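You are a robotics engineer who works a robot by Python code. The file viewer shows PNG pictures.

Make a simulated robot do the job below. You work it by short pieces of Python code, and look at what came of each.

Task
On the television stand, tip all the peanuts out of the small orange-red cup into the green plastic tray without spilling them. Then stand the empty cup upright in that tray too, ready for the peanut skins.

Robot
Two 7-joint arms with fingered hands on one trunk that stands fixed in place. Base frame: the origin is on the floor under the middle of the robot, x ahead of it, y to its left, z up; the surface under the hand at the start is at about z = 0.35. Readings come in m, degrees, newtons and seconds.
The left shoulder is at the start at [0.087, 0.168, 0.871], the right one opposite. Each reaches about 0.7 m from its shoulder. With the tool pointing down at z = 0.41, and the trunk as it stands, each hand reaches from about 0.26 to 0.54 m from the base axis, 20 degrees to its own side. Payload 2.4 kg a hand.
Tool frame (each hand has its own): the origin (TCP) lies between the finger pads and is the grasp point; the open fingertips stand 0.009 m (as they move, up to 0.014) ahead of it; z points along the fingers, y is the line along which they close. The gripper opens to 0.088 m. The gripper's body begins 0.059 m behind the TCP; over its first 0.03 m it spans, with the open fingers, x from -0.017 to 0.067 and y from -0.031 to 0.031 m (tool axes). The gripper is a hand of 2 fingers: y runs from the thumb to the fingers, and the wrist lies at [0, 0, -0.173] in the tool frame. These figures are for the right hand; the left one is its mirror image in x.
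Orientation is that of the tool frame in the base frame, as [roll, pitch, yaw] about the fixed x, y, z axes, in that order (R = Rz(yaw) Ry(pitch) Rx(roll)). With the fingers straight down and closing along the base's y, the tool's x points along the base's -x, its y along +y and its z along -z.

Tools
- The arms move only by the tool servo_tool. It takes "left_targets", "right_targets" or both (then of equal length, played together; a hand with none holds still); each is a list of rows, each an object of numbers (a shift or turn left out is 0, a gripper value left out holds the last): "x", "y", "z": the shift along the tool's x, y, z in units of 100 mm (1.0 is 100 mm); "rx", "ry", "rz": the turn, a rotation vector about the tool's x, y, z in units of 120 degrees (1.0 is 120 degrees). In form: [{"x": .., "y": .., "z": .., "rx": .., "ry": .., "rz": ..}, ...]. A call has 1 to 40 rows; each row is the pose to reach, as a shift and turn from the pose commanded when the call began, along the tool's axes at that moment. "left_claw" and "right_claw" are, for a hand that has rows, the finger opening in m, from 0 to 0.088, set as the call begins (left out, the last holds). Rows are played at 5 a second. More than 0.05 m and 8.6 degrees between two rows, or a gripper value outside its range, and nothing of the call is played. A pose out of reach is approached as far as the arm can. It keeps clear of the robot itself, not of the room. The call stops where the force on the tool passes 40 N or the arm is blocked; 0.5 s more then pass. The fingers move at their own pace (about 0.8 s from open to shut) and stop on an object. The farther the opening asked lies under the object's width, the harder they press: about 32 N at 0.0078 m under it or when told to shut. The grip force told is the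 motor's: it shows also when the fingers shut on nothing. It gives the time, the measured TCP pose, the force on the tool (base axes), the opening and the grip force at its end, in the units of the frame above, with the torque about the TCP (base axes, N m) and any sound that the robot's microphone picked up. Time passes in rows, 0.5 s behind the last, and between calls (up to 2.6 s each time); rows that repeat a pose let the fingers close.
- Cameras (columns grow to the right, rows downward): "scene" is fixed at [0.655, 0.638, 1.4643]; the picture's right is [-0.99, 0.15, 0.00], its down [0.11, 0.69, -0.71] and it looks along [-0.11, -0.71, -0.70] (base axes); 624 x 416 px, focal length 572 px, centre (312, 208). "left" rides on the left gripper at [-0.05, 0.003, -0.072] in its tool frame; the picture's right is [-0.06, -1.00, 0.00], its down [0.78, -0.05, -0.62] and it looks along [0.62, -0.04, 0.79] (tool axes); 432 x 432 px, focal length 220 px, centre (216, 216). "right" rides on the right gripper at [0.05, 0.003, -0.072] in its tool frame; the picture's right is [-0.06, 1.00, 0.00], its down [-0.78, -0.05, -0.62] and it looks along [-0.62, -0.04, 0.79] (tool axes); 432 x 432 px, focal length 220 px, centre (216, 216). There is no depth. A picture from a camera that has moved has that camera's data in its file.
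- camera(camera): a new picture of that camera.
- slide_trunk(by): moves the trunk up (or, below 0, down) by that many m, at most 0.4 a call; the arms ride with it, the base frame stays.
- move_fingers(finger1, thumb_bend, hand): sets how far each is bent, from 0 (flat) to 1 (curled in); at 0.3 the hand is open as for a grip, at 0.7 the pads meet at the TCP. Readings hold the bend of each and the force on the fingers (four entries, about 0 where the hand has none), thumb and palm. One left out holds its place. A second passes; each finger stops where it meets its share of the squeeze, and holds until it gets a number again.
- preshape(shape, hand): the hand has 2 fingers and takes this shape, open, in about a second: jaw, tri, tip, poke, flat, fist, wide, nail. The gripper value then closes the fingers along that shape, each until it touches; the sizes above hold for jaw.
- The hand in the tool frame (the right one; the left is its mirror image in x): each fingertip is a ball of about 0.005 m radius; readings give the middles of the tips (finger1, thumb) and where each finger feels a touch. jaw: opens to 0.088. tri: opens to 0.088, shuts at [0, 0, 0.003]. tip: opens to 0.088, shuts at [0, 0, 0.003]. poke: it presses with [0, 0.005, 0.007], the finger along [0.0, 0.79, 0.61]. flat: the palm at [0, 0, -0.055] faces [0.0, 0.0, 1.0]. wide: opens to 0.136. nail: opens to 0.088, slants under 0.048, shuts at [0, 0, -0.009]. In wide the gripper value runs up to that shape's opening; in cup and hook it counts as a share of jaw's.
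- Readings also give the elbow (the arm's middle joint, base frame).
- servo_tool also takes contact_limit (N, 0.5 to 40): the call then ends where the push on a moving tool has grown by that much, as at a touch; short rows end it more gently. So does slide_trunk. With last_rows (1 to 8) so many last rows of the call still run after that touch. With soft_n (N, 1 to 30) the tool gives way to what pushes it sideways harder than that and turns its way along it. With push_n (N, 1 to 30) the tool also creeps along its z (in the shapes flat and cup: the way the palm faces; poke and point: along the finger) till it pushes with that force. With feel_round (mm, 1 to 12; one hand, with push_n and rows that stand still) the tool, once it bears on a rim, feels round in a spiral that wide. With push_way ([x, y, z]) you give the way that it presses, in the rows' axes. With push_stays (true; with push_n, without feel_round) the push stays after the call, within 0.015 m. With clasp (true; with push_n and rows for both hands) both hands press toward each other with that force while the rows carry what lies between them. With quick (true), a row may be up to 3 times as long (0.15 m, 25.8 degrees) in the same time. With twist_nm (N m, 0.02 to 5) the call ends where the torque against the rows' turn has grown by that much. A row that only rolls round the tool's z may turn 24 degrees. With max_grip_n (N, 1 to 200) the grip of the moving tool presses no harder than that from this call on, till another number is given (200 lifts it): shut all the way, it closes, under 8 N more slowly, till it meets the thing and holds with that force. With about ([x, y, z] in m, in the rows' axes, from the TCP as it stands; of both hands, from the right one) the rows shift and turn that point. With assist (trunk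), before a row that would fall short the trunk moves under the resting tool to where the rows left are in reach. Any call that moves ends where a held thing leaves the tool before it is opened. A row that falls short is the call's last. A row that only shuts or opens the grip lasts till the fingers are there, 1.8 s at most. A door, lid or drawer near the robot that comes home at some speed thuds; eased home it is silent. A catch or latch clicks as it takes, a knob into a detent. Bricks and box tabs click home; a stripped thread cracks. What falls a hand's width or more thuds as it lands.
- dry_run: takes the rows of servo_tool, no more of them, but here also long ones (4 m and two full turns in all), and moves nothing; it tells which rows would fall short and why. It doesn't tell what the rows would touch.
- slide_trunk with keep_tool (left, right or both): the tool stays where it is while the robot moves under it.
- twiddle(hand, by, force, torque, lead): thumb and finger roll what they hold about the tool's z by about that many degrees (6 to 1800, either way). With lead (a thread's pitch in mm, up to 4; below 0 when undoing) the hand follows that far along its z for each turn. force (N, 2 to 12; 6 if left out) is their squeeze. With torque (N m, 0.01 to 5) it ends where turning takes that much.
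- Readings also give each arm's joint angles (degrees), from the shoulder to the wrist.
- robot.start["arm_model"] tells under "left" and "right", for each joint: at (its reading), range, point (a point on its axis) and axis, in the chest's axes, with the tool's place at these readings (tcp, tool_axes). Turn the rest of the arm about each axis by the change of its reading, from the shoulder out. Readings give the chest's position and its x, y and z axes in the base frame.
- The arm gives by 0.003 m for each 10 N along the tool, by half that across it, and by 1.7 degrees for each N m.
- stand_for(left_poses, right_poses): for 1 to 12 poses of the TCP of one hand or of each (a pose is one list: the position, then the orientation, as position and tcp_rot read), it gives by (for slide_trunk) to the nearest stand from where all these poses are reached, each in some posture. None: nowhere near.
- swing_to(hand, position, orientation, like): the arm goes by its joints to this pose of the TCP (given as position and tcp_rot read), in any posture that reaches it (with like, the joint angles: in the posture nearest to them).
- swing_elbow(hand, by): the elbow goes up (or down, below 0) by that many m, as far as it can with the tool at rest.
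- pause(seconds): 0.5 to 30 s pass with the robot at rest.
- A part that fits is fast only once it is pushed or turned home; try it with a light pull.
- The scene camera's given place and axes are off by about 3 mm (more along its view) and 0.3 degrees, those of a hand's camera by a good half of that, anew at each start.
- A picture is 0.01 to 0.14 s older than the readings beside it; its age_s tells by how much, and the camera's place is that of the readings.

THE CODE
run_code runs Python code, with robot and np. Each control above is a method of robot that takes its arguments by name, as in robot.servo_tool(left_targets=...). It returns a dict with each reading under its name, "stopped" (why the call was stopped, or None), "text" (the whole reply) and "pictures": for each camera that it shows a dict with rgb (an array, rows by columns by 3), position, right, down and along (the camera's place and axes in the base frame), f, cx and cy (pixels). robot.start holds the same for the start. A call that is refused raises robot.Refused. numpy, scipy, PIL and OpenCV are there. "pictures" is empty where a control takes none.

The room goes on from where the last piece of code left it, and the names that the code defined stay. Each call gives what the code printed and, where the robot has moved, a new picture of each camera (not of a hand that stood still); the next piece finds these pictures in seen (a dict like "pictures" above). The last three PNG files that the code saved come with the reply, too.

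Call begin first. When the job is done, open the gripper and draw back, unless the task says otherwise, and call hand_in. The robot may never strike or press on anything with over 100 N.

Request:
begin()

```text
The code runs in /workdir/runs/start0.
time_s: 0.0
left_position: [0.3566, -0.0309, 0.8422]
left_tcp_rot: [180.0, 0.0, -179.9]
left_ft_force: [0.7, -1.3, -0.3]
left_torque: [-0.01, 0.01, 0.02]
left_grip_width: 0.0879
left_grip_force: 0.1
left_shape: jaw
left_bend: [0.3, 0.3]
left_finger forces: [0.0, 0.0, 0.1, 0.0, 0.1, 0.1]
left_fingertips: [[0.0003, 0.0483, 0.0027], [0.0002, -0.0501, 0.0033]]
left_joint angles: [110.4, 11.0, -63.4, 104.7, -77.7, 115.1, 7.5]
left_elbow: [0.3551, 0.1953, 0.9068]
right_position: [0.3528, -0.347, 0.7984]
right_tcp_rot: [180.0, -0.1, -180.0]
right_ft_force: [0.6, -0.7, 0.0]
right_torque: [0.05, 0.0, 0.0]
right_grip_width: 0.0879
right_grip_force: 0.0
right_shape: jaw
right_bend: [0.3, 0.3]
right_finger forces: [0.0, 0.1, 0.1, 0.0, 0.0, 0.1]
right_fingertips: [[-0.0003, 0.0491, 0.0041], [-0.0002, -0.0484, 0.0034]]
right_joint angles: [74.5, 82.9, -33.3, 113.1, -83.1, 114.9, 119.9]
right_elbow: [0.1392, -0.4346, 0.8658]
trunk travel left (down, up): [-0.105, 0.745]
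chest position: [0.0717, -0.0011, 0.8753]
chest axes: [[0.9616, 0.0, -0.2743], [0.0004, 1.0, 0.0016], [0.2743, -0.0016, 0.9616]]
at 0 s; pictures: scene, right, left
```

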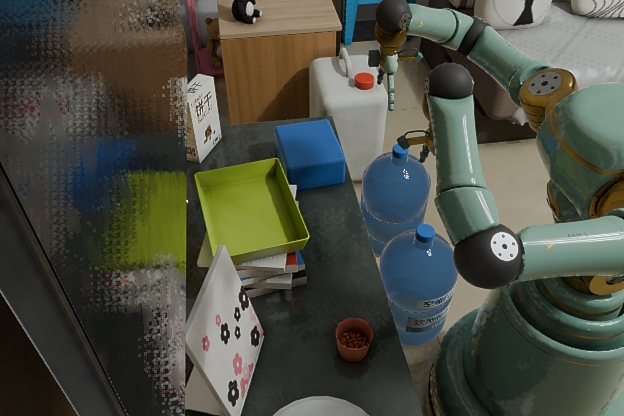

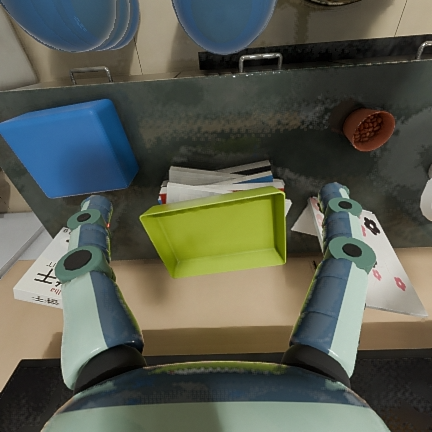

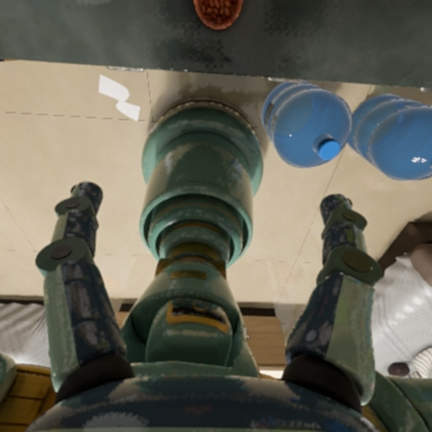

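```python
from PIL import Image
import cv2, json
S=robot.start
print(S.keys())
for k,v in S['pictures'].items():
    print(k,{a:(np.round(b,4).tolist() if a!='rgb' else b.shape) for a,b in v.items()})
print(json.dumps(S['arm_model'],default=lambda x: np.round(x,4).tolist()))
def crop(p,box,name,sc=4):
    im=Image.fromarray(np.asarray(p['rgb']).astype(np.uint8)).crop(box)
    im=im.resize((im.width*sc,im.height*sc),Image.BICUBIC); im.save(name)
P0=S['pictures']
crop(P0['scene'],(170,60,450,416),'a.png',3)
crop(P0['right'],(0,0,432,432),'b.png',3)
crop(P0['left'],(0,0,432,216),'c.png',3)
```

```text
dict_keys(['stopped', 'text', 'time_s', 'left_position', 'left_tcp_rot', 'left_ft_force', 'left_torque', 'left_grip_width', 'left_grip_force', 'left_shape', 'left_bend', 'left_finger forces', 'left_fingertips', 'left_joint angles', 'left_elbow', 'right_position', 'right_tcp_rot', 'right_ft_force', 'right_torque', 'right_grip_width', 'right_grip_force', 'right_shape', 'right_bend', 'right_finger forces', 'right_fingertips', 'right_joint angles', 'right_elbow', 'trunk travel left (down, up)', 'chest position', 'chest axes', 'pictures', 'arm_model'])
scene {'position': [0.655, 0.638, 1.4643], 'right': [-0.9887, 0.1501, 0.0], 'down': [0.1051, 0.6921, -0.7141], 'along': [-0.1072, -0.706, -0.7], 'f': 571.5, 'cx': 312.0, 'cy': 208.0, 'age_s': 0.047, 'rgb': (416, 624, 3)}
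right {'position': [0.3045, -0.3452, 0.8704], 'right': [0.061, 0.9981, 0.001], 'down': [0.7841, -0.0485, 0.6187], 'along': [0.6176, -0.0369, -0.7856], 'f': 219.8, 'cx': 216.0, 'cy': 216.0, 'age_s': 0.049, 'rgb': (432, 432, 3)}
left {'position': [0.4074, -0.0287, 0.915], 'right': [0.0622, -0.998, -0.0015], 'down': [-0.7839, -0.0497, 0.6189], 'along': [-0.6177, -0.0374, -0.7855], 'f': 219.8, 'cx': 216.0, 'cy': 216.0, 'age_s': 0.029, 'rgb': (432, 432, 3)}
{"left": {"at": [110.45, 10.98, -63.39, 104.69, -77.73, 115.13, 7.51], "range": [[-66.0, 170.0], [-23.0, 147.0], [-147.0, 147.0], [2.0, 144.0], [-164.0, 164.0], [-115.0, 115.0], [-172.0, 172.0]], "point": [[0.0163, 0.1051, -0.0005], [0.0164, 0.1692, -0.0006], [0.0909, 0.1847, 0.0275], [0.2648, 0.1966, 0.1063], [0.2706, 0.124, 0.149], [0.2312, -0.0282, 0.213], [0.2465, -0.0283, 0.1601]], "axis": [[-0.0004, -1.0, 0.0015], [-0.3532, 0.0016, 0.9355], [-0.9185, -0.1906, -0.3465], [0.3954, -0.4412, -0.8056], [0.2322, 0.8966, -0.377], [0.9524, -0.1309, 0.2753], [-0.2774, 0.0021, 0.9608]], "slides": [false, false, false, false, false, false, false], "tcp": [0.2792, -0.0286, 0.0467], "tool_axes": [[-0.9608, 0.0003, -0.2774], [0.0009, 1.0, -0.002], [0.2774, -0.0021, -0.9608]]}, "right": {"at": [74.46, 82.87, -33.25, 113.07, -83.13, 114.95, 119.85], "range": [[-66.0, 170.0], [-23.0, 147.0], [-147.0, 147.0], [2.0, 144.0], [-164.0, 164.0], [-115.0, 115.0], [-172.0, 172.0]], "point": [[0.0163, -0.1024, -0.0001], [0.0162, -0.1664, -0.0001], [0.0259, -0.2469, -0.0026], [0.069, -0.4329, 0.0097], [0.1311, -0.4211, 0.0657], [0.2396, -0.3444, 0.1713], [0.2548, -0.3445, 0.1185]], "axis": [[-0.0004, -1.0, 0.0015], [-0.264, -0.0014, -0.9645], [0.1192, -0.9924, -0.0312], [-0.6557, -0.1023, 0.7481], [0.6393, 0.4521, 0.6221], [-0.4774, 0.8675, -0.1398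], [0.277, -0.0024, -0.9609]], "slides": [false, false, false, false, false, false, false], "tcp": [0.2875, -0.3448, 0.005], "tool_axes": [[-0.9609, 0.0004, -0.277], [0.001, 1.0, -0.0022], [0.277, -0.0024, -0.9609]]}}
at 0 s; pictures: a.png, b.png, c.png
```

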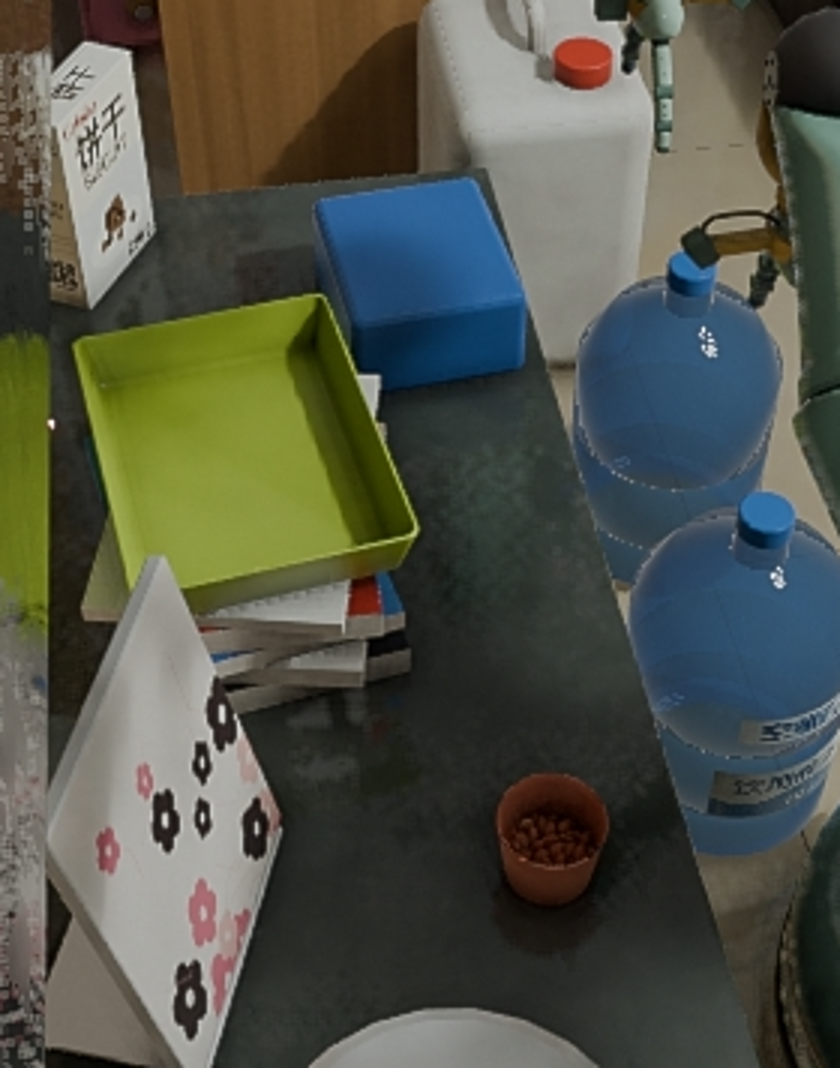

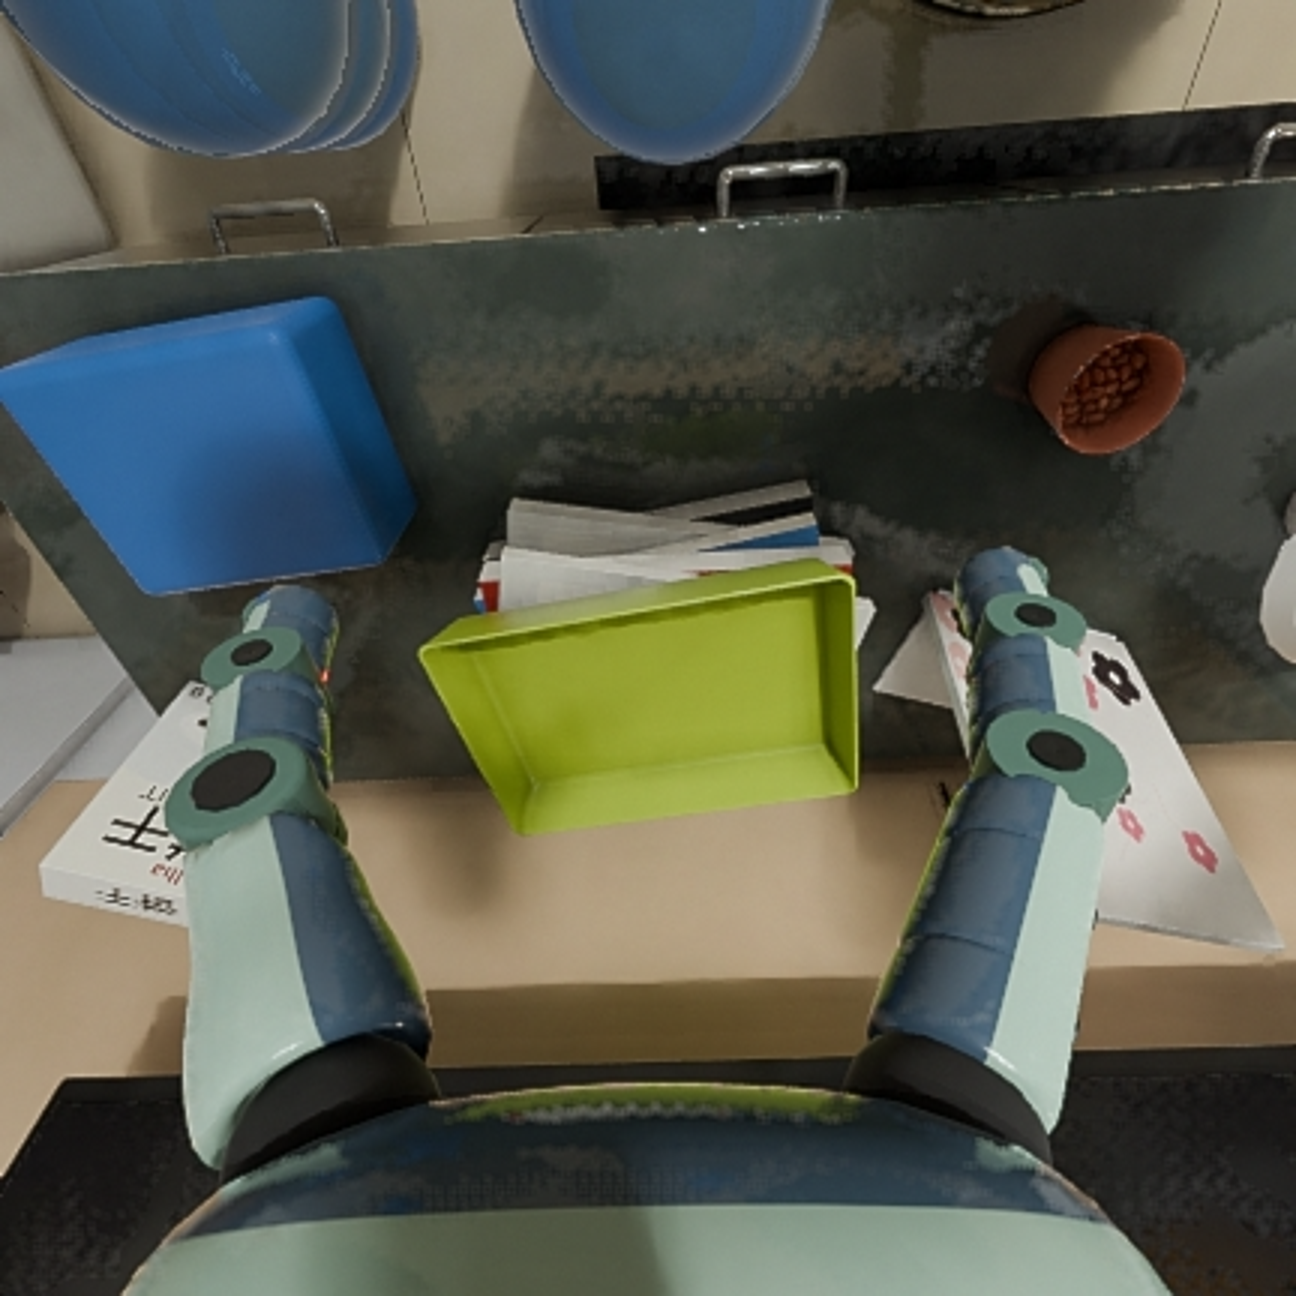

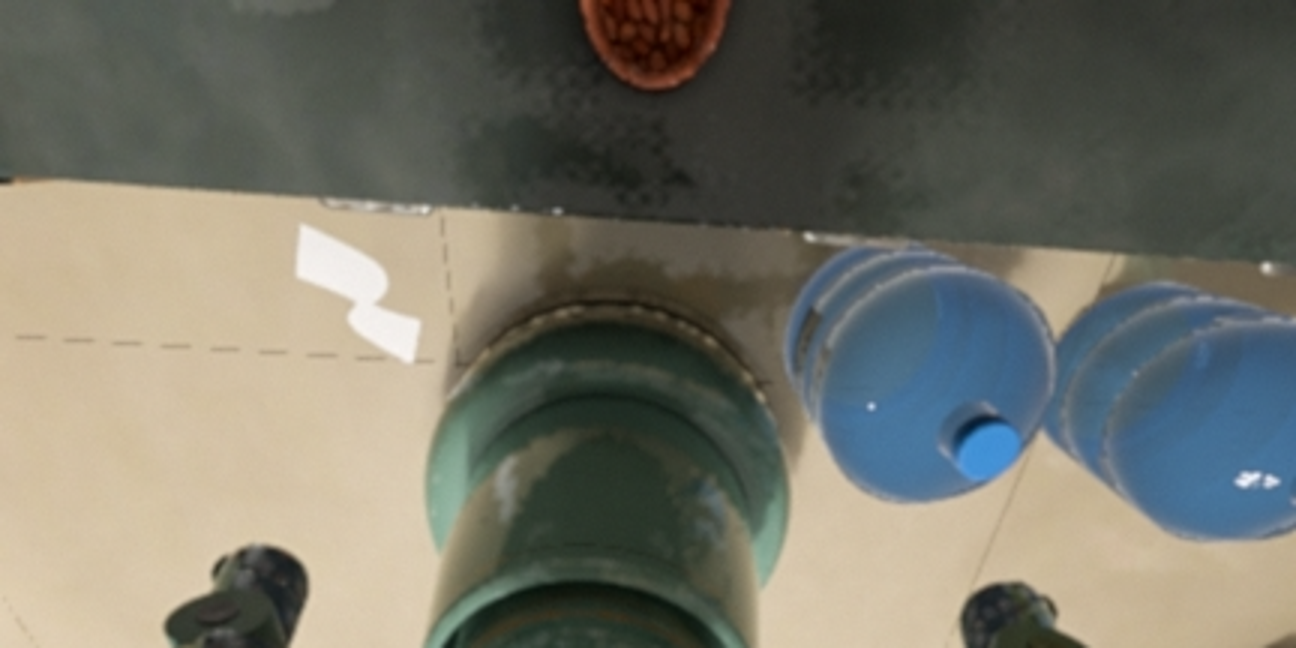

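```python
from scipy.spatial.transform import Rotation as Ro
from scipy.optimize import least_squares
def ray(p,u,v):
    d=np.array(p['along'])+np.array(p['right'])*(u-p['cx'])/p['f']+np.array(p['down'])*(v-p['cy'])/p['f']
    return np.array(p['position']),d/np.linalg.norm(d)
def tri(*obs):
    A=np.zeros((3,3));b=np.zeros(3);rs=[ray(*o) for o in obs]
    for o,d in rs:
        M=np.eye(3)-np.outer(d,d);A+=M;b+=M@o
    x=np.linalg.solve(A,b)
    return np.round(x,4),[round(float(np.linalg.norm(np.cross(x-o,d))),4) for o,d in rs]
def onz(p,u,v,z):
    o,d=ray(p,u,v);return np.round(o+d*(z-o[2])/d[2],4)
def proj(p,X):
    X=np.atleast_2d(X)-np.array(p['position'])
    z=X@np.array(p['along'])
    return np.stack([p['cx']+p['f']*(X@np.array(p['right']))/z,p['cy']+p['f']*(X@np.array(p['down']))/z],-1)
sc=lambda u,v:(P0['scene'],170+u/3,60+v/3)
rr=lambda u,v:(P0['right'],u/3,v/3)
print('B',tri(sc(322,295),rr(420,652)))
print('C',tri(sc(418,532),rr(853,577)))
print('A',tri(sc(75,342),rr(520,833)))
print('cup rim centre',tri(sc(552,820),rr(1120,390)))
print('blue top',tri(sc(522,300),rr(283,335)),tri(sc(358,325),rr(378,560)),tri(sc(317,205),rr(148,595)))
print('frame top',tri(sc(160,557),rr(1097,915)),tri(sc(50,850),rr(1280,947)))
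print('stand edge',tri(sc(487,170),rr(0,277)))
for z in (0.35,0.37,0.4,0.45):
    print(z,onz(*sc(487,170),z),onz(*sc(760,1060),z),onz(*rr(0,277),z),onz(*rr(1290,180),z),onz(P0['left'],10,60,z),onz(P0['left'],420,86,z))
```

```text
B (array([ 0.5725, -0.5149,  0.5184]), [0.0025, 0.0025])
C (array([ 0.5317, -0.2283,  0.5158]), [0.0025, 0.0025])
A (array([ 0.7838, -0.4867,  0.5144]), [0.0006, 0.0006])
cup rim centre (array([ 0.4628, -0.0318,  0.4088]), [0.0011, 0.0011])
blue top (array([ 0.3848, -0.5643,  0.4485]), [0.0029, 0.0029]) (array([ 0.5391, -0.5561,  0.4466]), [0.0039, 0.0039]) (array([ 0.5564, -0.7364,  0.4519]), [0.0033, 0.0033])
frame top (array([ 0.7077, -0.0945,  0.656 ]), [0.0069, 0.0069]) (array([0.7881, 0.0816, 0.6299]), [0.0051, 0.0051])
stand edge (array([ 0.366 , -0.7349,  0.4511]), [0.0248, 0.0248])
0.35 [ 0.3523 -0.905   0.35  ] [0.3497 0.1393 0.35  ] [ 0.3579 -0.7995  0.35  ] [0.3557 0.067  0.35  ] [0.3521 0.4023 0.35  ] [ 0.3602 -0.4865  0.35  ]
0.37 [ 0.3577 -0.8773  0.37  ] [0.3552 0.1483 0.37  ] [ 0.3559 -0.782   0.37  ] [0.3538 0.0512 0.37  ] [0.3541 0.387  0.37  ] [ 0.3619 -0.4703  0.37  ]
0.4 [ 0.3658 -0.8357  0.4   ] [0.3634 0.1617 0.4   ] [ 0.3528 -0.7558  0.4   ] [0.3508 0.0274 0.4   ] [0.357  0.3642 0.4   ] [ 0.3644 -0.446   0.4   ]
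0.45 [ 0.3794 -0.7665  0.45  ] [0.3771 0.1841 0.45  ] [ 0.3477 -0.7122  0.45  ] [ 0.3459 -0.0122  0.45  ] [0.3619 0.326  0.45  ] [ 0.3685 -0.4055  0.45  ]
at 0 s; pictures: none, as the robot has not moved
```

```python
AM=S['arm_model']
def fk(side,q,st,allp=False):
    m=AM[side];R=np.eye(3);t=np.zeros(3);pts=[]
    for i in range(7):
        p=np.array(m['point'][i]);a=np.array(m['axis'][i]);a=a/np.linalg.norm(a)
        pts.append(R@p+t)
        Ri=Ro.from_rotvec(a*np.radians(q[i]-m['at'][i])).as_matrix()
        t=R@(p-Ri@p)+t;R=R@Ri
    C=np.array(st['chest axes']).T;c=np.array(st['chest position'])
    P=C@(R@np.array(m['tcp'])+t)+c;RR=C@R@np.array(m['tool_axes']).T
    if allp:return P,RR,np.array([C@p+c for p in pts])
    return P,RR
print(fk('right',S['right_joint angles'],S,True))
def ik(side,P,R,q0,st,w=0.0005,margin=4):
    rg=np.array(AM[side]['range']);lo=rg[:,0]+margin;hi=rg[:,1]-margin
    q0=np.clip(q0,lo+1e-3,hi-1e-3)
    def f(q):
        p,r=fk(side,q,st)
        return np.r_[(p-P)*10,Ro.from_matrix(R.T@r).as_rotvec(),w*np.radians(q-q0)]
    s=least_squares(f,q0,bounds=(lo,hi),x_scale=30,max_nfev=60)
    e=f(s.x);return s.x,np.linalg.norm(e[:3])/10,np.degrees(np.linalg.norm(e[3:6]))
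def Rgrasp(yaw,th):
    yaw,th=np.radians([yaw,th])
    z=np.array([np.cos(yaw)*np.cos(th),np.sin(yaw)*np.cos(th),-np.sin(th)])
    x=np.array([np.cos(yaw)*np.sin(th),np.sin(yaw)*np.sin(th),np.cos(th)])
    return np.stack([x,np.cross(z,x),z],1)
def rpy(R):return Ro.from_matrix(R).as_euler('xyz',degrees=True)
def Rof(e):return Ro.from_euler('xyz',e,degrees=True).as_matrix()
rng=np.random.default_rng(0)
def sols(side,P,R,st,n=12):
    rg=np.array(AM[side]['range']);out=[]
    for i in range(n):
        q,ep,er=ik(side,np.array(P),R,rng.uniform(rg[:,0],rg[:,1]),st)
        if ep<0.002 and er<1: out.append(q)
    return out
np.set_printoptions(suppress=True,precision=4,linewidth=160)
for P,R in (([0.463,-0.032,0.39],Rgrasp(25,40)),([0.62,-0.29,0.50],Rgrasp(0,40))):
    print(P)
    for q in sols('right',P,R,S,14): print(np.round(q),fk('right',q,S,True)[2][3])
print('bottle',tri((P0['scene'],425,232),(P0['left'],329,150)))
print(robot.stand_for(right_poses=[[0.463,-0.032,0.39]+list(rpy(Rgrasp(25,40))),[0.64,-0.29,0.50]+list(rpy(Rgrasp(0,40)))])['text'])
```

```text
(array([ 0.34936413, -0.34580573,  0.80070766]), array([[-9.99980539e-01,  1.32866488e-03,  3.19458832e-03],
       [ 1.41425076e-03,  1.00000309e+00, -6.02735164e-04],
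       [-3.19500512e-03, -5.27865595e-04, -9.99985336e-01]]), array([[ 0.08730569, -0.10349984,  0.87056891],
       [ 0.08718398, -0.16749984,  0.87049387],
       [ 0.09576112, -0.24800109,  0.86532822],
       [ 0.14043262, -0.43403838,  0.8650961 ],
       [ 0.21551677, -0.42230047,  0.90191513],
       [ 0.34884928, -0.34571678,  0.97376118],
       [ 0.34900489, -0.34571803,  0.91881924]]))
[0.463, -0.032, 0.39]
[  60.   22. -107.   71.  154.   34.   17.] [ 0.2632 -0.2465  0.679 ]
[  16.  -14.    3.   71. -156.   29. -140.] [ 0.1162 -0.1027  0.6082]
[  16.  -10.   -3.   71. -158.   27. -131.] [ 0.1162 -0.1191  0.6047]
[  16.   -7.   -7.   71. -160.   26. -126.] [ 0.1171 -0.1293  0.6031]
[  60.   23. -107.   71.  -26.  -34. -163.] [ 0.2622 -0.2468  0.6783]
[  58.   23. -103.   71.  -25.  -33. -166.] [ 0.2566 -0.2485  0.674 ]
[ 16.  -6.  -9.  71.  20. -26.  57.] [ 0.1177 -0.1336  0.6026]
[  16.   -7.   -8.   71. -160.   26. -125.] [ 0.1174 -0.1311  0.6029]
[  16.   -7.   -8.   71. -160.   26. -125.] [ 0.1174 -0.1311  0.6029]
[0.62, -0.29, 0.5]
[ 90.  -4. 132.  51. 153.  35. 158.] [ 0.3427 -0.1699  0.7776]
[  83.   37. -116.   52.    8.  -11. -168.] [ 0.2961 -0.3112  0.7724]
[ 75.  39. -96.  52.  26. -13. 159.] [ 0.2822 -0.3164  0.7534]
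[  92.   32. -139.   52.  160.   12.   60.] [ 0.3142 -0.2954  0.7929]
[  48.   20.  -10.   51. -150.   33.  -99.] [ 0.2451 -0.2576  0.6685]
[ 51.   3.  29.  51.  15. -41.  51.] [ 0.2611 -0.1947  0.6634]
[ 93.  -0. 143.  52. 150.  33. 150.] [ 0.3462 -0.1832  0.7892]
[ 64.  38. -69.  51.  37. -18. 128.] [ 0.2649 -0.3131  0.7252]
[  52.   30.  -34.   51. -144.   27.  -81.] [ 0.2486 -0.289   0.6886]
bottle (array([ 0.2131, -0.3237,  0.3795]), [0.0013, 0.0013])
by: -0.1
at 0 s; pictures: scene
```

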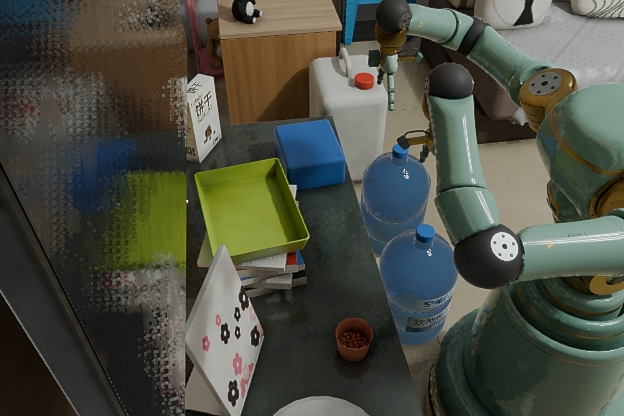

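```python
st=S
def upd(r,show=True):
    global st
    st={**st,**{k:v for k,v in r.items() if k not in('pictures',)}}
    if show:
        print('stopped:',r.get('stopped'),'t',r.get('time_s'))
        for h in('left','right'):
            if h+'_position' in r: print(h,r[h+'_position'],r[h+'_tcp_rot'],'F',r[h+'_ft_force'],'T',r[h+'_torque'],'w',r[h+'_grip_width'],r[h+'_grip_force'],'q',r[h+'_joint angles'])
        for l in r['text'].split('\n'):
            if 'sound' in l or 'short' in l or 'heard' in l: print(l)
    return r
def pose(h):return np.array(st[h+'_position']),Rof(st[h+'_tcp_rot'])
def rows_for(h,poses,base=None):
    P0_,R0=base or pose(h);out=[]
    for P,R in poses:
        d=R0.T@(np.array(P)-P0_)*10;v=np.degrees(Ro.from_matrix(R0.T@R).as_rotvec())/120
        out.append(dict(x=float(d[0]),y=float(d[1]),z=float(d[2]),rx=float(v[0]),ry=float(v[1]),rz=float(v[2])))
    return out
def interp(A,B,ds=0.02,da=5,ease=False):
    v=Ro.from_matrix(A[1].T@B[1]).as_rotvec()
    n=int(max(1,np.ceil(np.linalg.norm(np.array(B[0])-A[0])/ds),np.ceil(np.degrees(np.linalg.norm(v))/da)))
    ts=np.arange(1,n+1)/n
    if ease:
        n=int(np.ceil(n*1.57));ts=(1-np.cos(np.pi*np.arange(1,n+1)/n))/2
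    return [(A[0]+(np.array(B[0])-A[0])*t,A[1]@Ro.from_rotvec(v*t).as_matrix()) for t in ts]
def move(h,P,R=None,ds=0.02,da=5,ease=False,dry=False,**kw):
    A=pose(h);R=A[1] if R is None else R
    rows=rows_for(h,interp(A,(np.array(P),R),ds,da,ease))
    if dry:
        r=robot.dry_run(**{h+'_targets':rows});print(r['text']);return r
    return upd(robot.servo_tool(**{h+'_targets':rows},**kw))
def RgraspL(yaw,th):
    R=Rgrasp(yaw,th);return R@np.diag([-1,-1,1])
for q in sols('left',[0.40,0.20,0.72],RgraspL(-50,15),S,14): print(np.round(q),fk('left',q,S,True)[2][3])
print()
for q in sols('right',[0.46,-0.30,0.70],Rgrasp(5,25),S,14): print(np.round(q),fk('right',q,S,True)[2][3])
```

```text
[  19.   99.  -35.  127. -142.  -19.  -56.] [0.1087 0.4379 0.896 ]
[ 22.  98. -37. 127.  36.  18. 126.] [0.107  0.4382 0.8932]
[ 136.    6.  143.  127.  -76. -103.  -86.] [0.3299 0.2129 0.9848]
[-23.  74.  21. 127. 134. -21.  21.] [0.067  0.431  0.8045]
[-21.  72.  20. 127. 130. -23.  25.] [0.0645 0.4284 0.7957]
[ 40.  96. -54. 127.  26.  17. 135.] [0.1002 0.4394 0.8817]
[ -9.  58.  18. 127. 109. -37.  41.] [0.0543 0.4013 0.7348]
[ 136.   98. -143.  127.  160.  -16.   -2.] [0.0794 0.4381 0.8403]
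[  55.   95.  -67.  127. -160.  -16.  -40.] [0.0968 0.4397 0.8756]
[136.   6. 143. 127. 104. 103.  94.] [0.3299 0.2129 0.9848]
[   0.   41.   22.  127.  -83.   55. -133.] [0.0602 0.3532 0.6732]
[  55.   95.  -67.  127. -160.  -16.  -40.] [0.0968 0.4397 0.8756]

[-12. 113. -11. 128. 155.  37.  41.] [ 0.1581 -0.418   0.949 ]
[117. -18. 125. 128. 157.  96. 141.] [ 0.3496 -0.1066  0.9075]
[ -9. 108. -11. 128. 160.  35.  32.] [ 0.1442 -0.4264  0.9308]
[  22.    7.   32.  128. -144.   79. -114.] [ 0.1411 -0.2161  0.6086]
[ -10.   75.   11.  128. -160.   35.  -33.] [ 0.0825 -0.4296  0.7985]
[ 48. -19.  57. 128.  20. -98.  32.] [ 0.2397 -0.1013  0.6555]
[   1.   98.  -14.  128.   -8.  -32. -168.] [ 0.1202 -0.4364  0.8927]
[ 21.   9.  31. 128.  37. -77.  68.] [ 0.1355 -0.2249  0.6093]
[ 24.   4.  34. 128.  35. -81.  63.] [ 0.1501 -0.2027  0.6085]
[ -9. 109. -11. 128. 159.  35.  34.] [ 0.1471 -0.4248  0.9348]
at 0 s; pictures: none, as the robot has not moved
```

```python
def jpath(side,qa,qb,n=9):
    for t in np.linspace(0,1,n):
        q=np.array(qa)*(1-t)+np.array(qb)*t
        P,R,pts=fk(side,q,st,True);print(np.round(P,3),'wrist',np.round(pts[5],3),'elb',np.round(pts[3],3))
PL=np.array([0.42,0.20,0.76]);RL=RgraspL(-45,20)
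qL,e1,e2=ik('left',PL,RL,np.array([15,45,0,120,-80,50,-120.]),st);print(qL,e1,e2);jpath('left',st['left_joint angles'],qL)
PR=np.array([0.50,-0.32,0.72]);RR=Rgrasp(3,25)
qR,e1,e2=ik('right',PR,RR,np.array([25,35,0,120,20,-55,90.]),st);print(qR,e1,e2);jpath('right',st['right_joint angles'],qR)
```

```text
[   7.3048   52.8229   18.2903  130.6745  -91.8734   51.831  -112.2744] 2.9949313795227556e-07 5.8086960945784085e-05
[ 0.353 -0.03   0.843] wrist [ 0.353 -0.03   1.016] elb [0.356 0.195 0.905]
[ 0.358 -0.033  0.831] wrist [0.38  0.019 0.994] elb [0.353 0.222 0.849]
[ 0.371 -0.026  0.822] wrist [0.4   0.072 0.962] elb [0.336 0.249 0.796]
[ 0.389 -0.005  0.813] wrist [0.408 0.126 0.924] elb [0.306 0.276 0.751]
[0.407 0.028 0.8  ] wrist [0.403 0.177 0.886] elb [0.267 0.302 0.716]
[0.422 0.07  0.784] wrist [0.386 0.224 0.854] elb [0.221 0.327 0.695]
[0.428 0.117 0.77 ] wrist [0.361 0.264 0.831] elb [0.174 0.35  0.687]
[0.427 0.163 0.761] wrist [0.332 0.295 0.82 ] elb [0.129 0.37  0.694]
[0.42 0.2  0.76] wrist [0.305 0.315 0.819] elb [0.09  0.389 0.712]
[ 19.5087  38.5035  14.9792 118.9013  39.466  -60.2807  95.3556] 1.321087942694947e-07 1.895758422373703e-05
[ 0.349 -0.346  0.801] wrist [ 0.349 -0.346  0.974] elb [ 0.14  -0.434  0.865]
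[ 0.384 -0.248  0.807] wrist [ 0.361 -0.331  0.957] elb [ 0.158 -0.429  0.846]
[ 0.401 -0.172  0.854] wrist [ 0.369 -0.32   0.939] elb [ 0.172 -0.421  0.822]
[ 0.418 -0.145  0.92 ] wrist [ 0.374 -0.312  0.919] elb [ 0.179 -0.412  0.796]
[ 0.448 -0.17   0.97 ] wrist [ 0.376 -0.309  0.897] elb [ 0.181 -0.401  0.768]
[ 0.489 -0.228  0.974] wrist [ 0.374 -0.309  0.873] elb [ 0.177 -0.389  0.74 ]
[ 0.523 -0.288  0.921] wrist [ 0.368 -0.313  0.848] elb [ 0.166 -0.374  0.713]
[ 0.531 -0.323  0.825] wrist [ 0.358 -0.32   0.821] elb [ 0.149 -0.359  0.688]
[ 0.5  -0.32  0.72] wrist [ 0.343 -0.328  0.793] elb [ 0.127 -0.341  0.666]
at 0 s; pictures: none, as the robot has not moved
```

```python
r=upd(robot.swing_to(hand='left',position=PL.tolist(),orientation=rpy(RL).tolist(),like=qL.tolist()))
r=upd(robot.swing_to(hand='right',position=PR.tolist(),orientation=rpy(RR).tolist(),like=qR.tolist()))
print(r['text'])
```

```text
stopped: None t 4.0
left [0.4198, 0.1991, 0.7596] [-180.0, 70.1, 135.1] F [-0.1, -0.2, 0.3] T [0.03, -0.05, 0.0] w 0.0879 0.2 q [-7.3, 70.9, 21.4, 131.4, -83.2, 31.5, -113.3]
right [0.3521, -0.347, 0.7986] [179.9, -0.1, -180.0] F [-0.2, 0.4, 0.5] T [-0.01, -0.01, -0.03] w 0.0879 0.1 q [74.8, 82.5, -33.1, 112.7, -83.1, 115.5, 119.8]
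stopped: None t 8.1
left [0.4197, 0.1992, 0.7595] [-180.0, 70.1, 135.1] F [-0.1, 0.2, -0.6] T [-0.01, -0.01, 0.0] w 0.0879 0.1 q [-7.3, 70.9, 20.9, 131.3, -83.2, 31.3, -113.5]
right [0.5002, -0.3188, 0.7201] [-179.5, -65.0, 2.4] F [0.6, -0.8, -0.3] T [-0.01, 0.0, 0.01] w 0.0879 0.1 q [14.5, 53.3, 8.6, 119.7, 38.8, -50.3, 111.2]
time_s: 8.1
left_position: [0.4197, 0.1992, 0.7595]
left_tcp_rot: [-180.0, 70.1, 135.1]
left_ft_force: [-0.1, 0.2, -0.6]
left_torque: [-0.01, -0.01, 0.0]
left_grip_width: 0.0879
left_grip_force: 0.1
left_shape: jaw
left_bend: [0.3, 0.3]
left_finger forces: [0.0, 0.0, 0.0, 0.0, 0.0, 0.1]
left_fingertips: [[0.0003, 0.0483, 0.0027], [0.0002, -0.0501, 0.0033]]
left_joint angles: [-7.3, 70.9, 20.9, 131.3, -83.2, 31.3, -113.5]
left_elbow: [0.0804, 0.4287, 0.7892]
right_position: [0.5002, -0.3188, 0.7201]
right_tcp_rot: [-179.5, -65.0, 2.4]
right_ft_force: [0.6, -0.8, -0.3]
right_torque: [-0.01, 0.0, 0.01]
right_grip_width: 0.0879
right_grip_force: 0.1
right_shape: jaw
right_bend: [0.3, 0.3]
right_finger forces: [0.0, 0.0, 0.1, 0.0, 0.0, 0.1]
right_fingertips: [[-0.0003, 0.0491, 0.0041], [0.0001, -0.0503, 0.0027]]
right_joint angles: [14.5, 53.3, 8.6, 119.7, 38.8, -50.3, 111.2]
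right_elbow: [0.1116, -0.3849, 0.7128]
trunk travel left (down, up): [-0.105, 0.745]
chest position: [0.0708, 0.0005, 0.8757]
chest axes: [[0.9619, 0.0, -0.2735], [0.0, 1.0, -0.0001], [0.2735, 0.0001, 0.9619]]
at 8 s; pictures: scene, right, left
```

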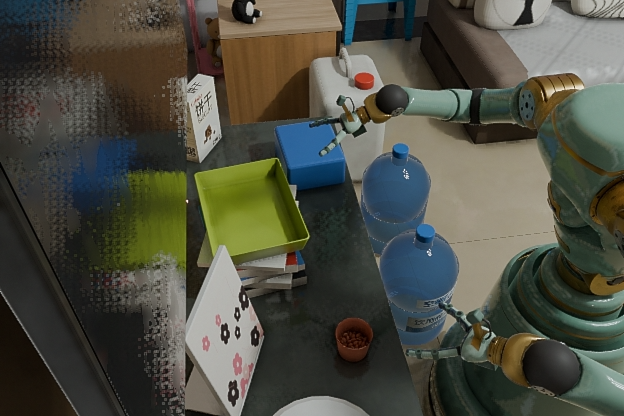

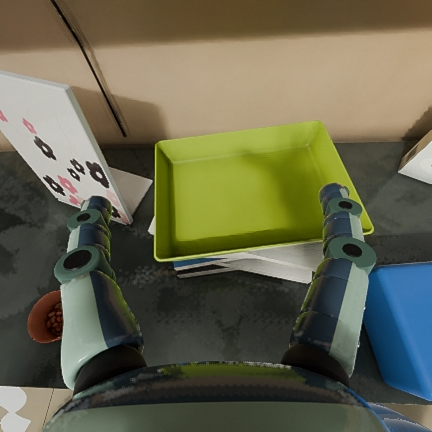

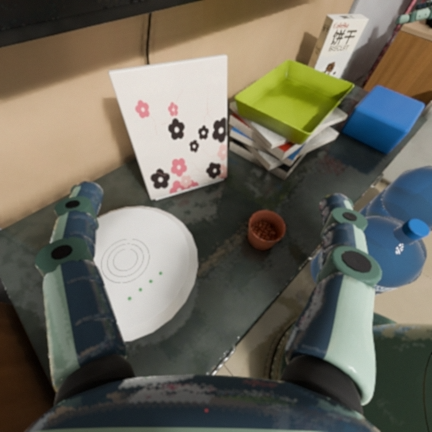

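```python
P1=dict(seen)
crop(P1['right'],(135,105,395,295),'a.png',5)
crop(P1['left'],(210,40,380,270),'b.png',5)
crop(P1['scene'],(180,70,460,300),'c.png',5)
```

```text
at 8 s; pictures: a.png, b.png, c.png
```

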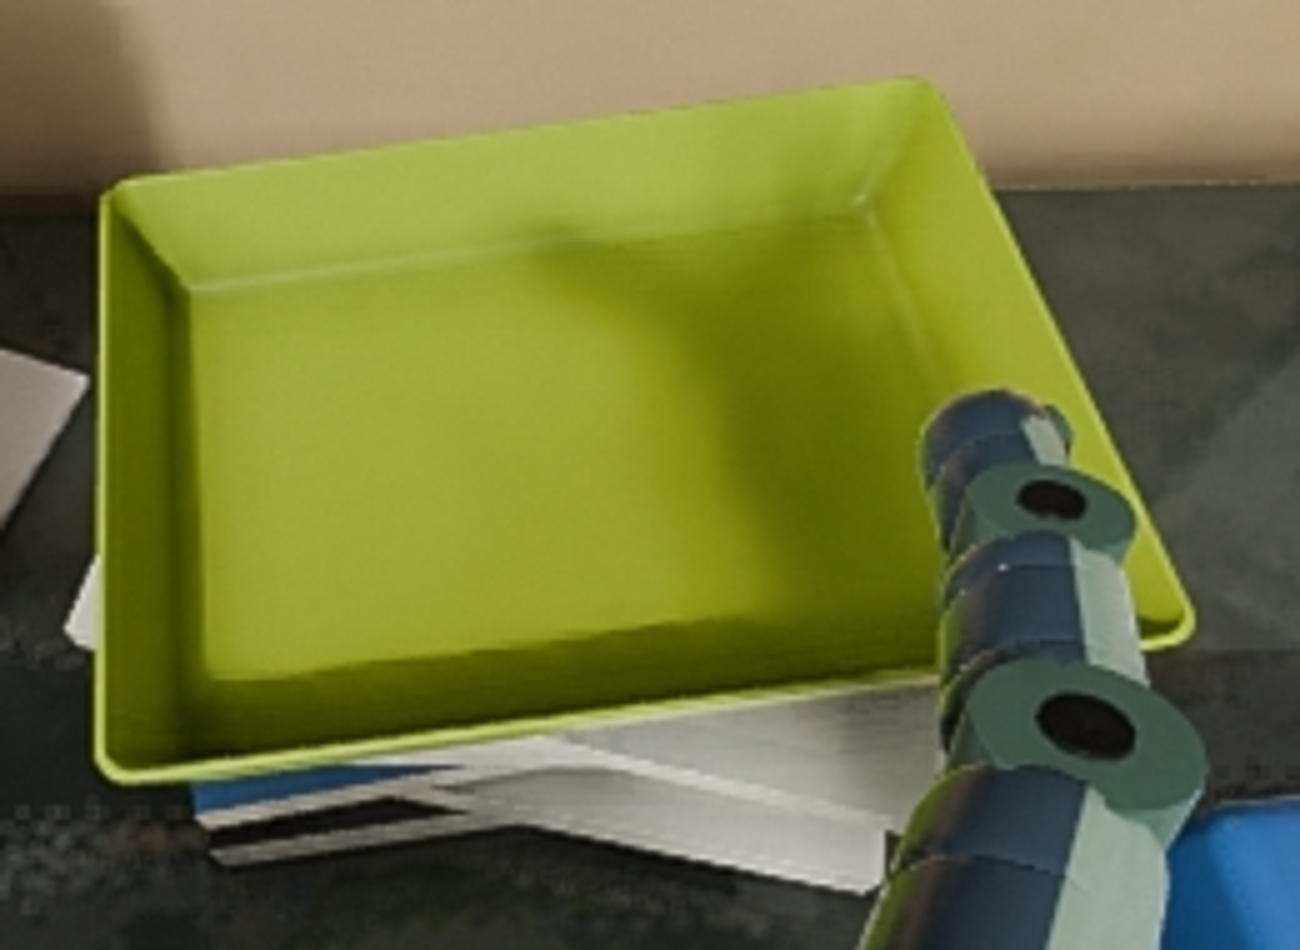

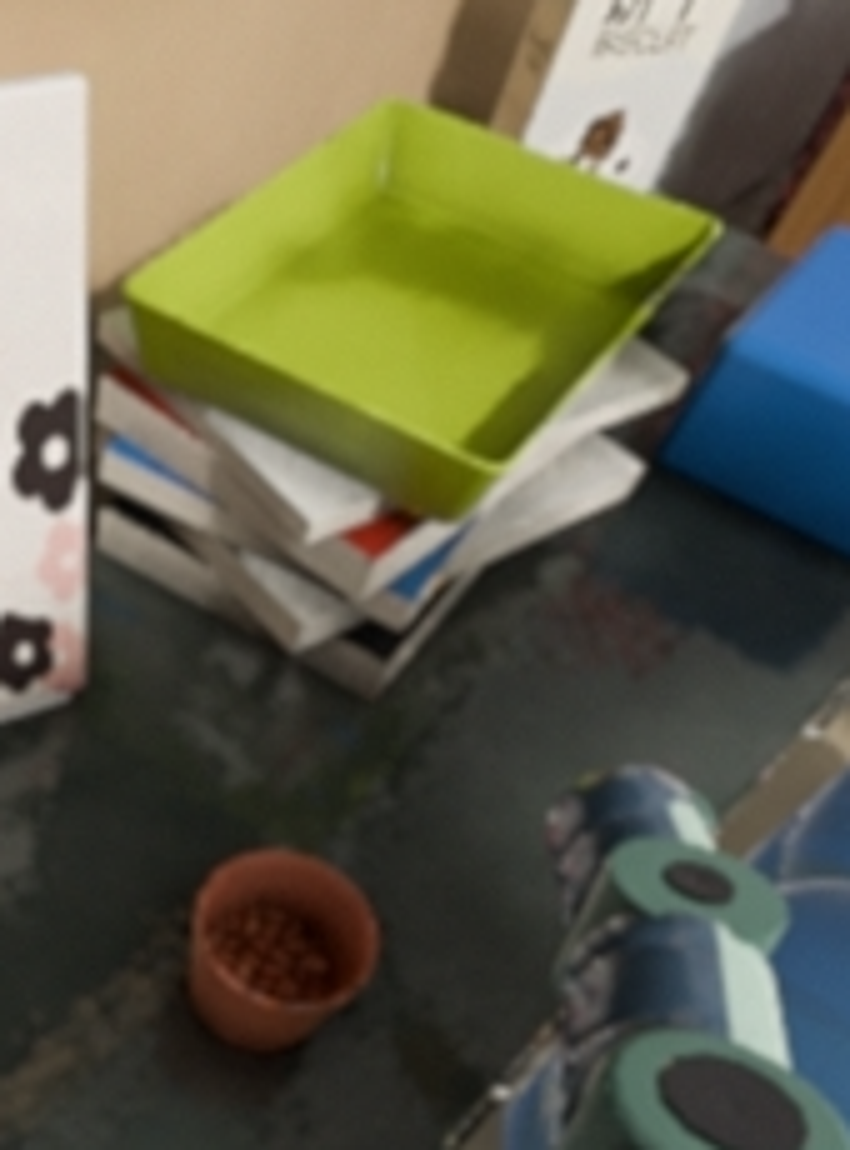

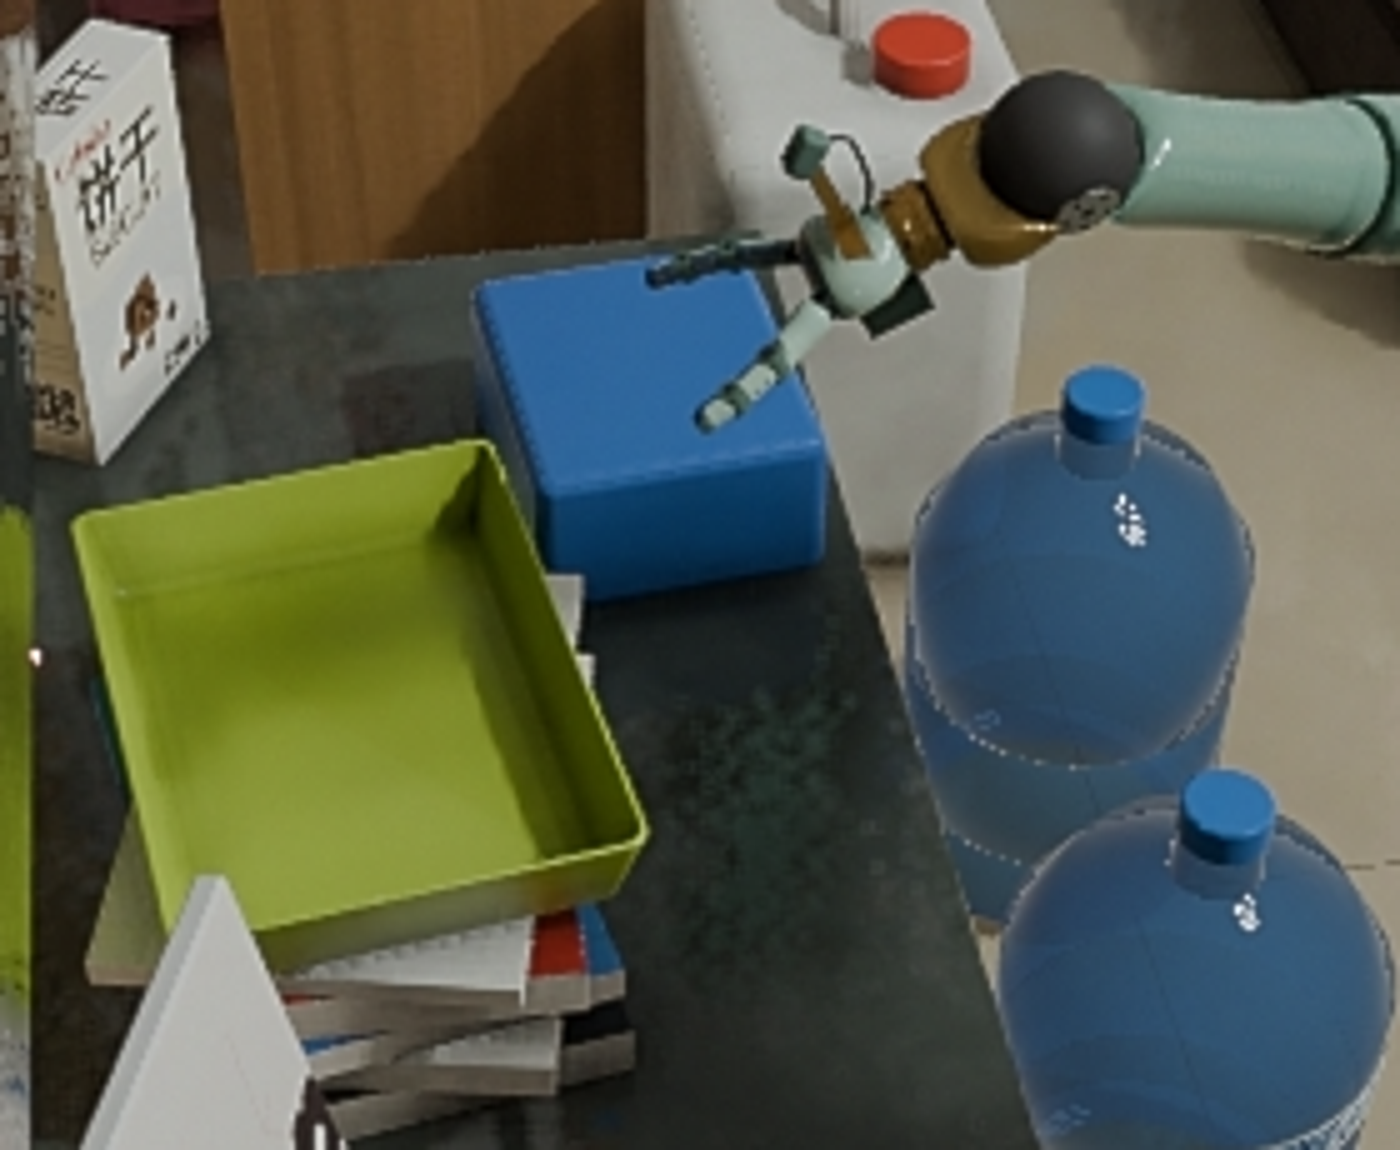

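```python
a=lambda u,v:(P1['right'],135+u/5,105+v/5)
b=lambda u,v:(P1['left'],210+u/5,40+v/5)
c=lambda u,v:(P1['scene'],180+u/5,70+v/5)
print('A',tri(a(930,75),b(395,95),c(72,520),rr(518,836)))
print('B',tri(a(1200,635),b(725,225),c(490,437),rr(417,650)))
print('C',tri(a(97,785),b(500,472),c(652,840),rr(855,575)))
print('D',tri(a(100,183),b(120,290),rr(859,792)))
print('floor A',tri(a(865,205),b(385,195),c(120,595),rr(533,780)))
print('floor D',tri(a(192,293),rr(826,742)))
print('outer bottom C',tri(b(455,520),c(618,892)))
# finger outline in tool frame
Pt,Rt=pose('right')
def ontool(p,u,v,x=0):
    o,d=ray(p,u,v);o=Rt.T@(o-Pt);d=Rt.T@d
    return np.round(o+d*(x-o[0])/d[0],4)
for u,v in ((112,203),(109,225),(111,260),(116,280),(130,310),(142,338),(143,350),(319,192),(323,220),(323,255),(312,280),(298,318),(290,340)):
    print(u,v,ontool(P1['right'],u,v))
```

```text
A (array([ 0.7852, -0.4868,  0.5156]), [0.002, 0.0013, 0.0014, 0.0024])
B (array([ 0.5707, -0.5153,  0.5185]), [0.0023, 0.0006, 0.0014, 0.0033])
C (array([ 0.5308, -0.226 ,  0.5152]), [0.0011, 0.0022, 0.0034, 0.0031])
D (array([ 0.7462, -0.1948,  0.5136]), [0.0017, 0.0003, 0.002])
floor A (array([ 0.767 , -0.4768,  0.4688]), [0.0027, 0.0017, 0.0001, 0.0022])
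floor D (array([ 0.7285, -0.2179,  0.4737]), [0.0011, 0.0011])
outer bottom C (array([ 0.543 , -0.227 ,  0.4801]), [0.0004, 0.0004])
112 203 [ 0.     -0.0423  0.0033]
109 225 [ 0.     -0.0381 -0.0108]
111 260 [ 0.     -0.031  -0.0273]
116 280 [ 0.     -0.0269 -0.0346]
130 310 [ 0.     -0.0203 -0.0433]
142 338 [ 0.     -0.0156 -0.0498]
143 350 [ 0.     -0.0148 -0.0522]
319 192 [0.     0.0414 0.0036]
323 220 [ 0.      0.0365 -0.0135]
323 255 [ 0.      0.0308 -0.0287]
312 280 [ 0.      0.025  -0.0368]
298 318 [ 0.      0.0187 -0.0465]
290 340 [ 0.      0.0157 -0.051 ]
at 8 s; pictures: none, as the robot has not moved
```

```python
r=move('right',[0.42,-0.10,0.66],Rgrasp(20,35),ds=0.025)
r=upd(robot.slide_trunk(by=-0.09))
print(st['chest position'],st['chest axes'],st['trunk travel left (down, up)'],st['right_elbow'])
```

```text
stopped: None t 11.0
left [0.4197, 0.1996, 0.7594] [-179.9, 70.1, 135.2] F [0.2, 0.5, -0.1] T [0.02, -0.01, 0.0] w 0.0879 0.0 q [-7.3, 70.9, 20.7, 131.2, -83.2, 31.2, -113.6]
right [0.4199, -0.1002, 0.659] [179.8, -55.1, 20.2] F [0.1, 0.0, -0.5] T [0.0, 0.02, 0.0] w 0.0879 0.2 q [19.6, 32.8, -23.8, 140.7, 13.8, -73.6, 115.2]
stopped: None t 12.6
left [0.4186, 0.1999, 0.6707] [-179.7, 69.9, 135.4] F [0.8, -0.6, -0.5] T [0.0, 0.0, 0.0] w 0.0879 0.0 q [0.9, 56.1, 27.5, 136.2, -88.5, 47.1, -111.9]
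right [0.421, -0.1017, 0.5585] [-179.2, -53.4, 19.4] F [0.0, 0.3, 0.2] T [0.05, 0.0, -0.03] w 0.0879 0.1 q [13.2, 10.9, -9.8, 144.4, 12.8, -79.8, 90.5]
[0.0957, 0.0007, 0.7847] [[0.9288, -0.0004, -0.3707], [0.0, 1.0, -0.0009], [0.3707, 0.0008, 0.9288]] [-0.015, 0.835] [0.0982, -0.2137, 0.5111]
at 13 s; pictures: scene, right, left
```

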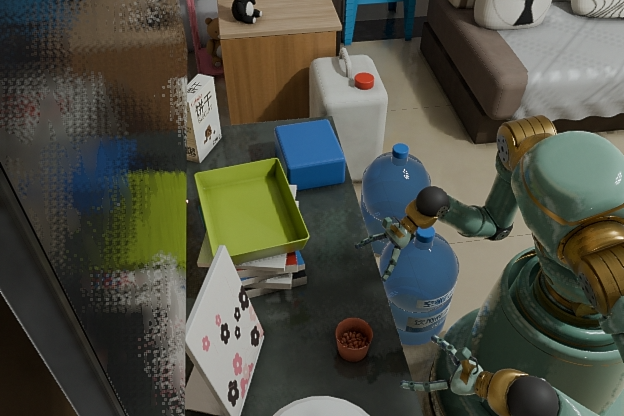

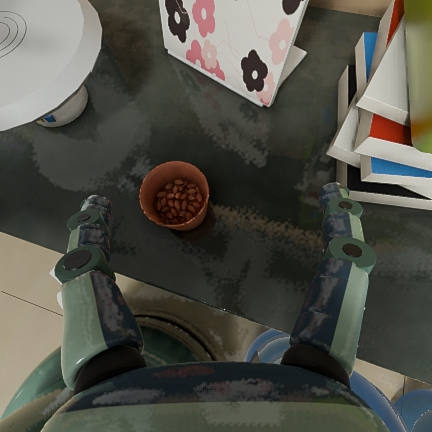

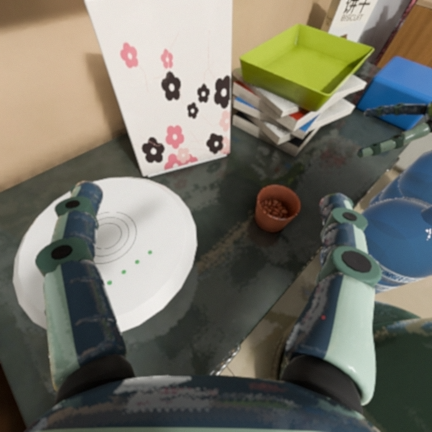

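```python
P2=dict(seen)
crop(P2['right'],(130,150,220,240),'a.png',10)
crop(P2['left'],(245,175,310,240),'b.png',12)
crop(P2['scene'],(325,310,385,370),'c.png',14)
```

```text
at 13 s; pictures: a.png, b.png, c.png
```

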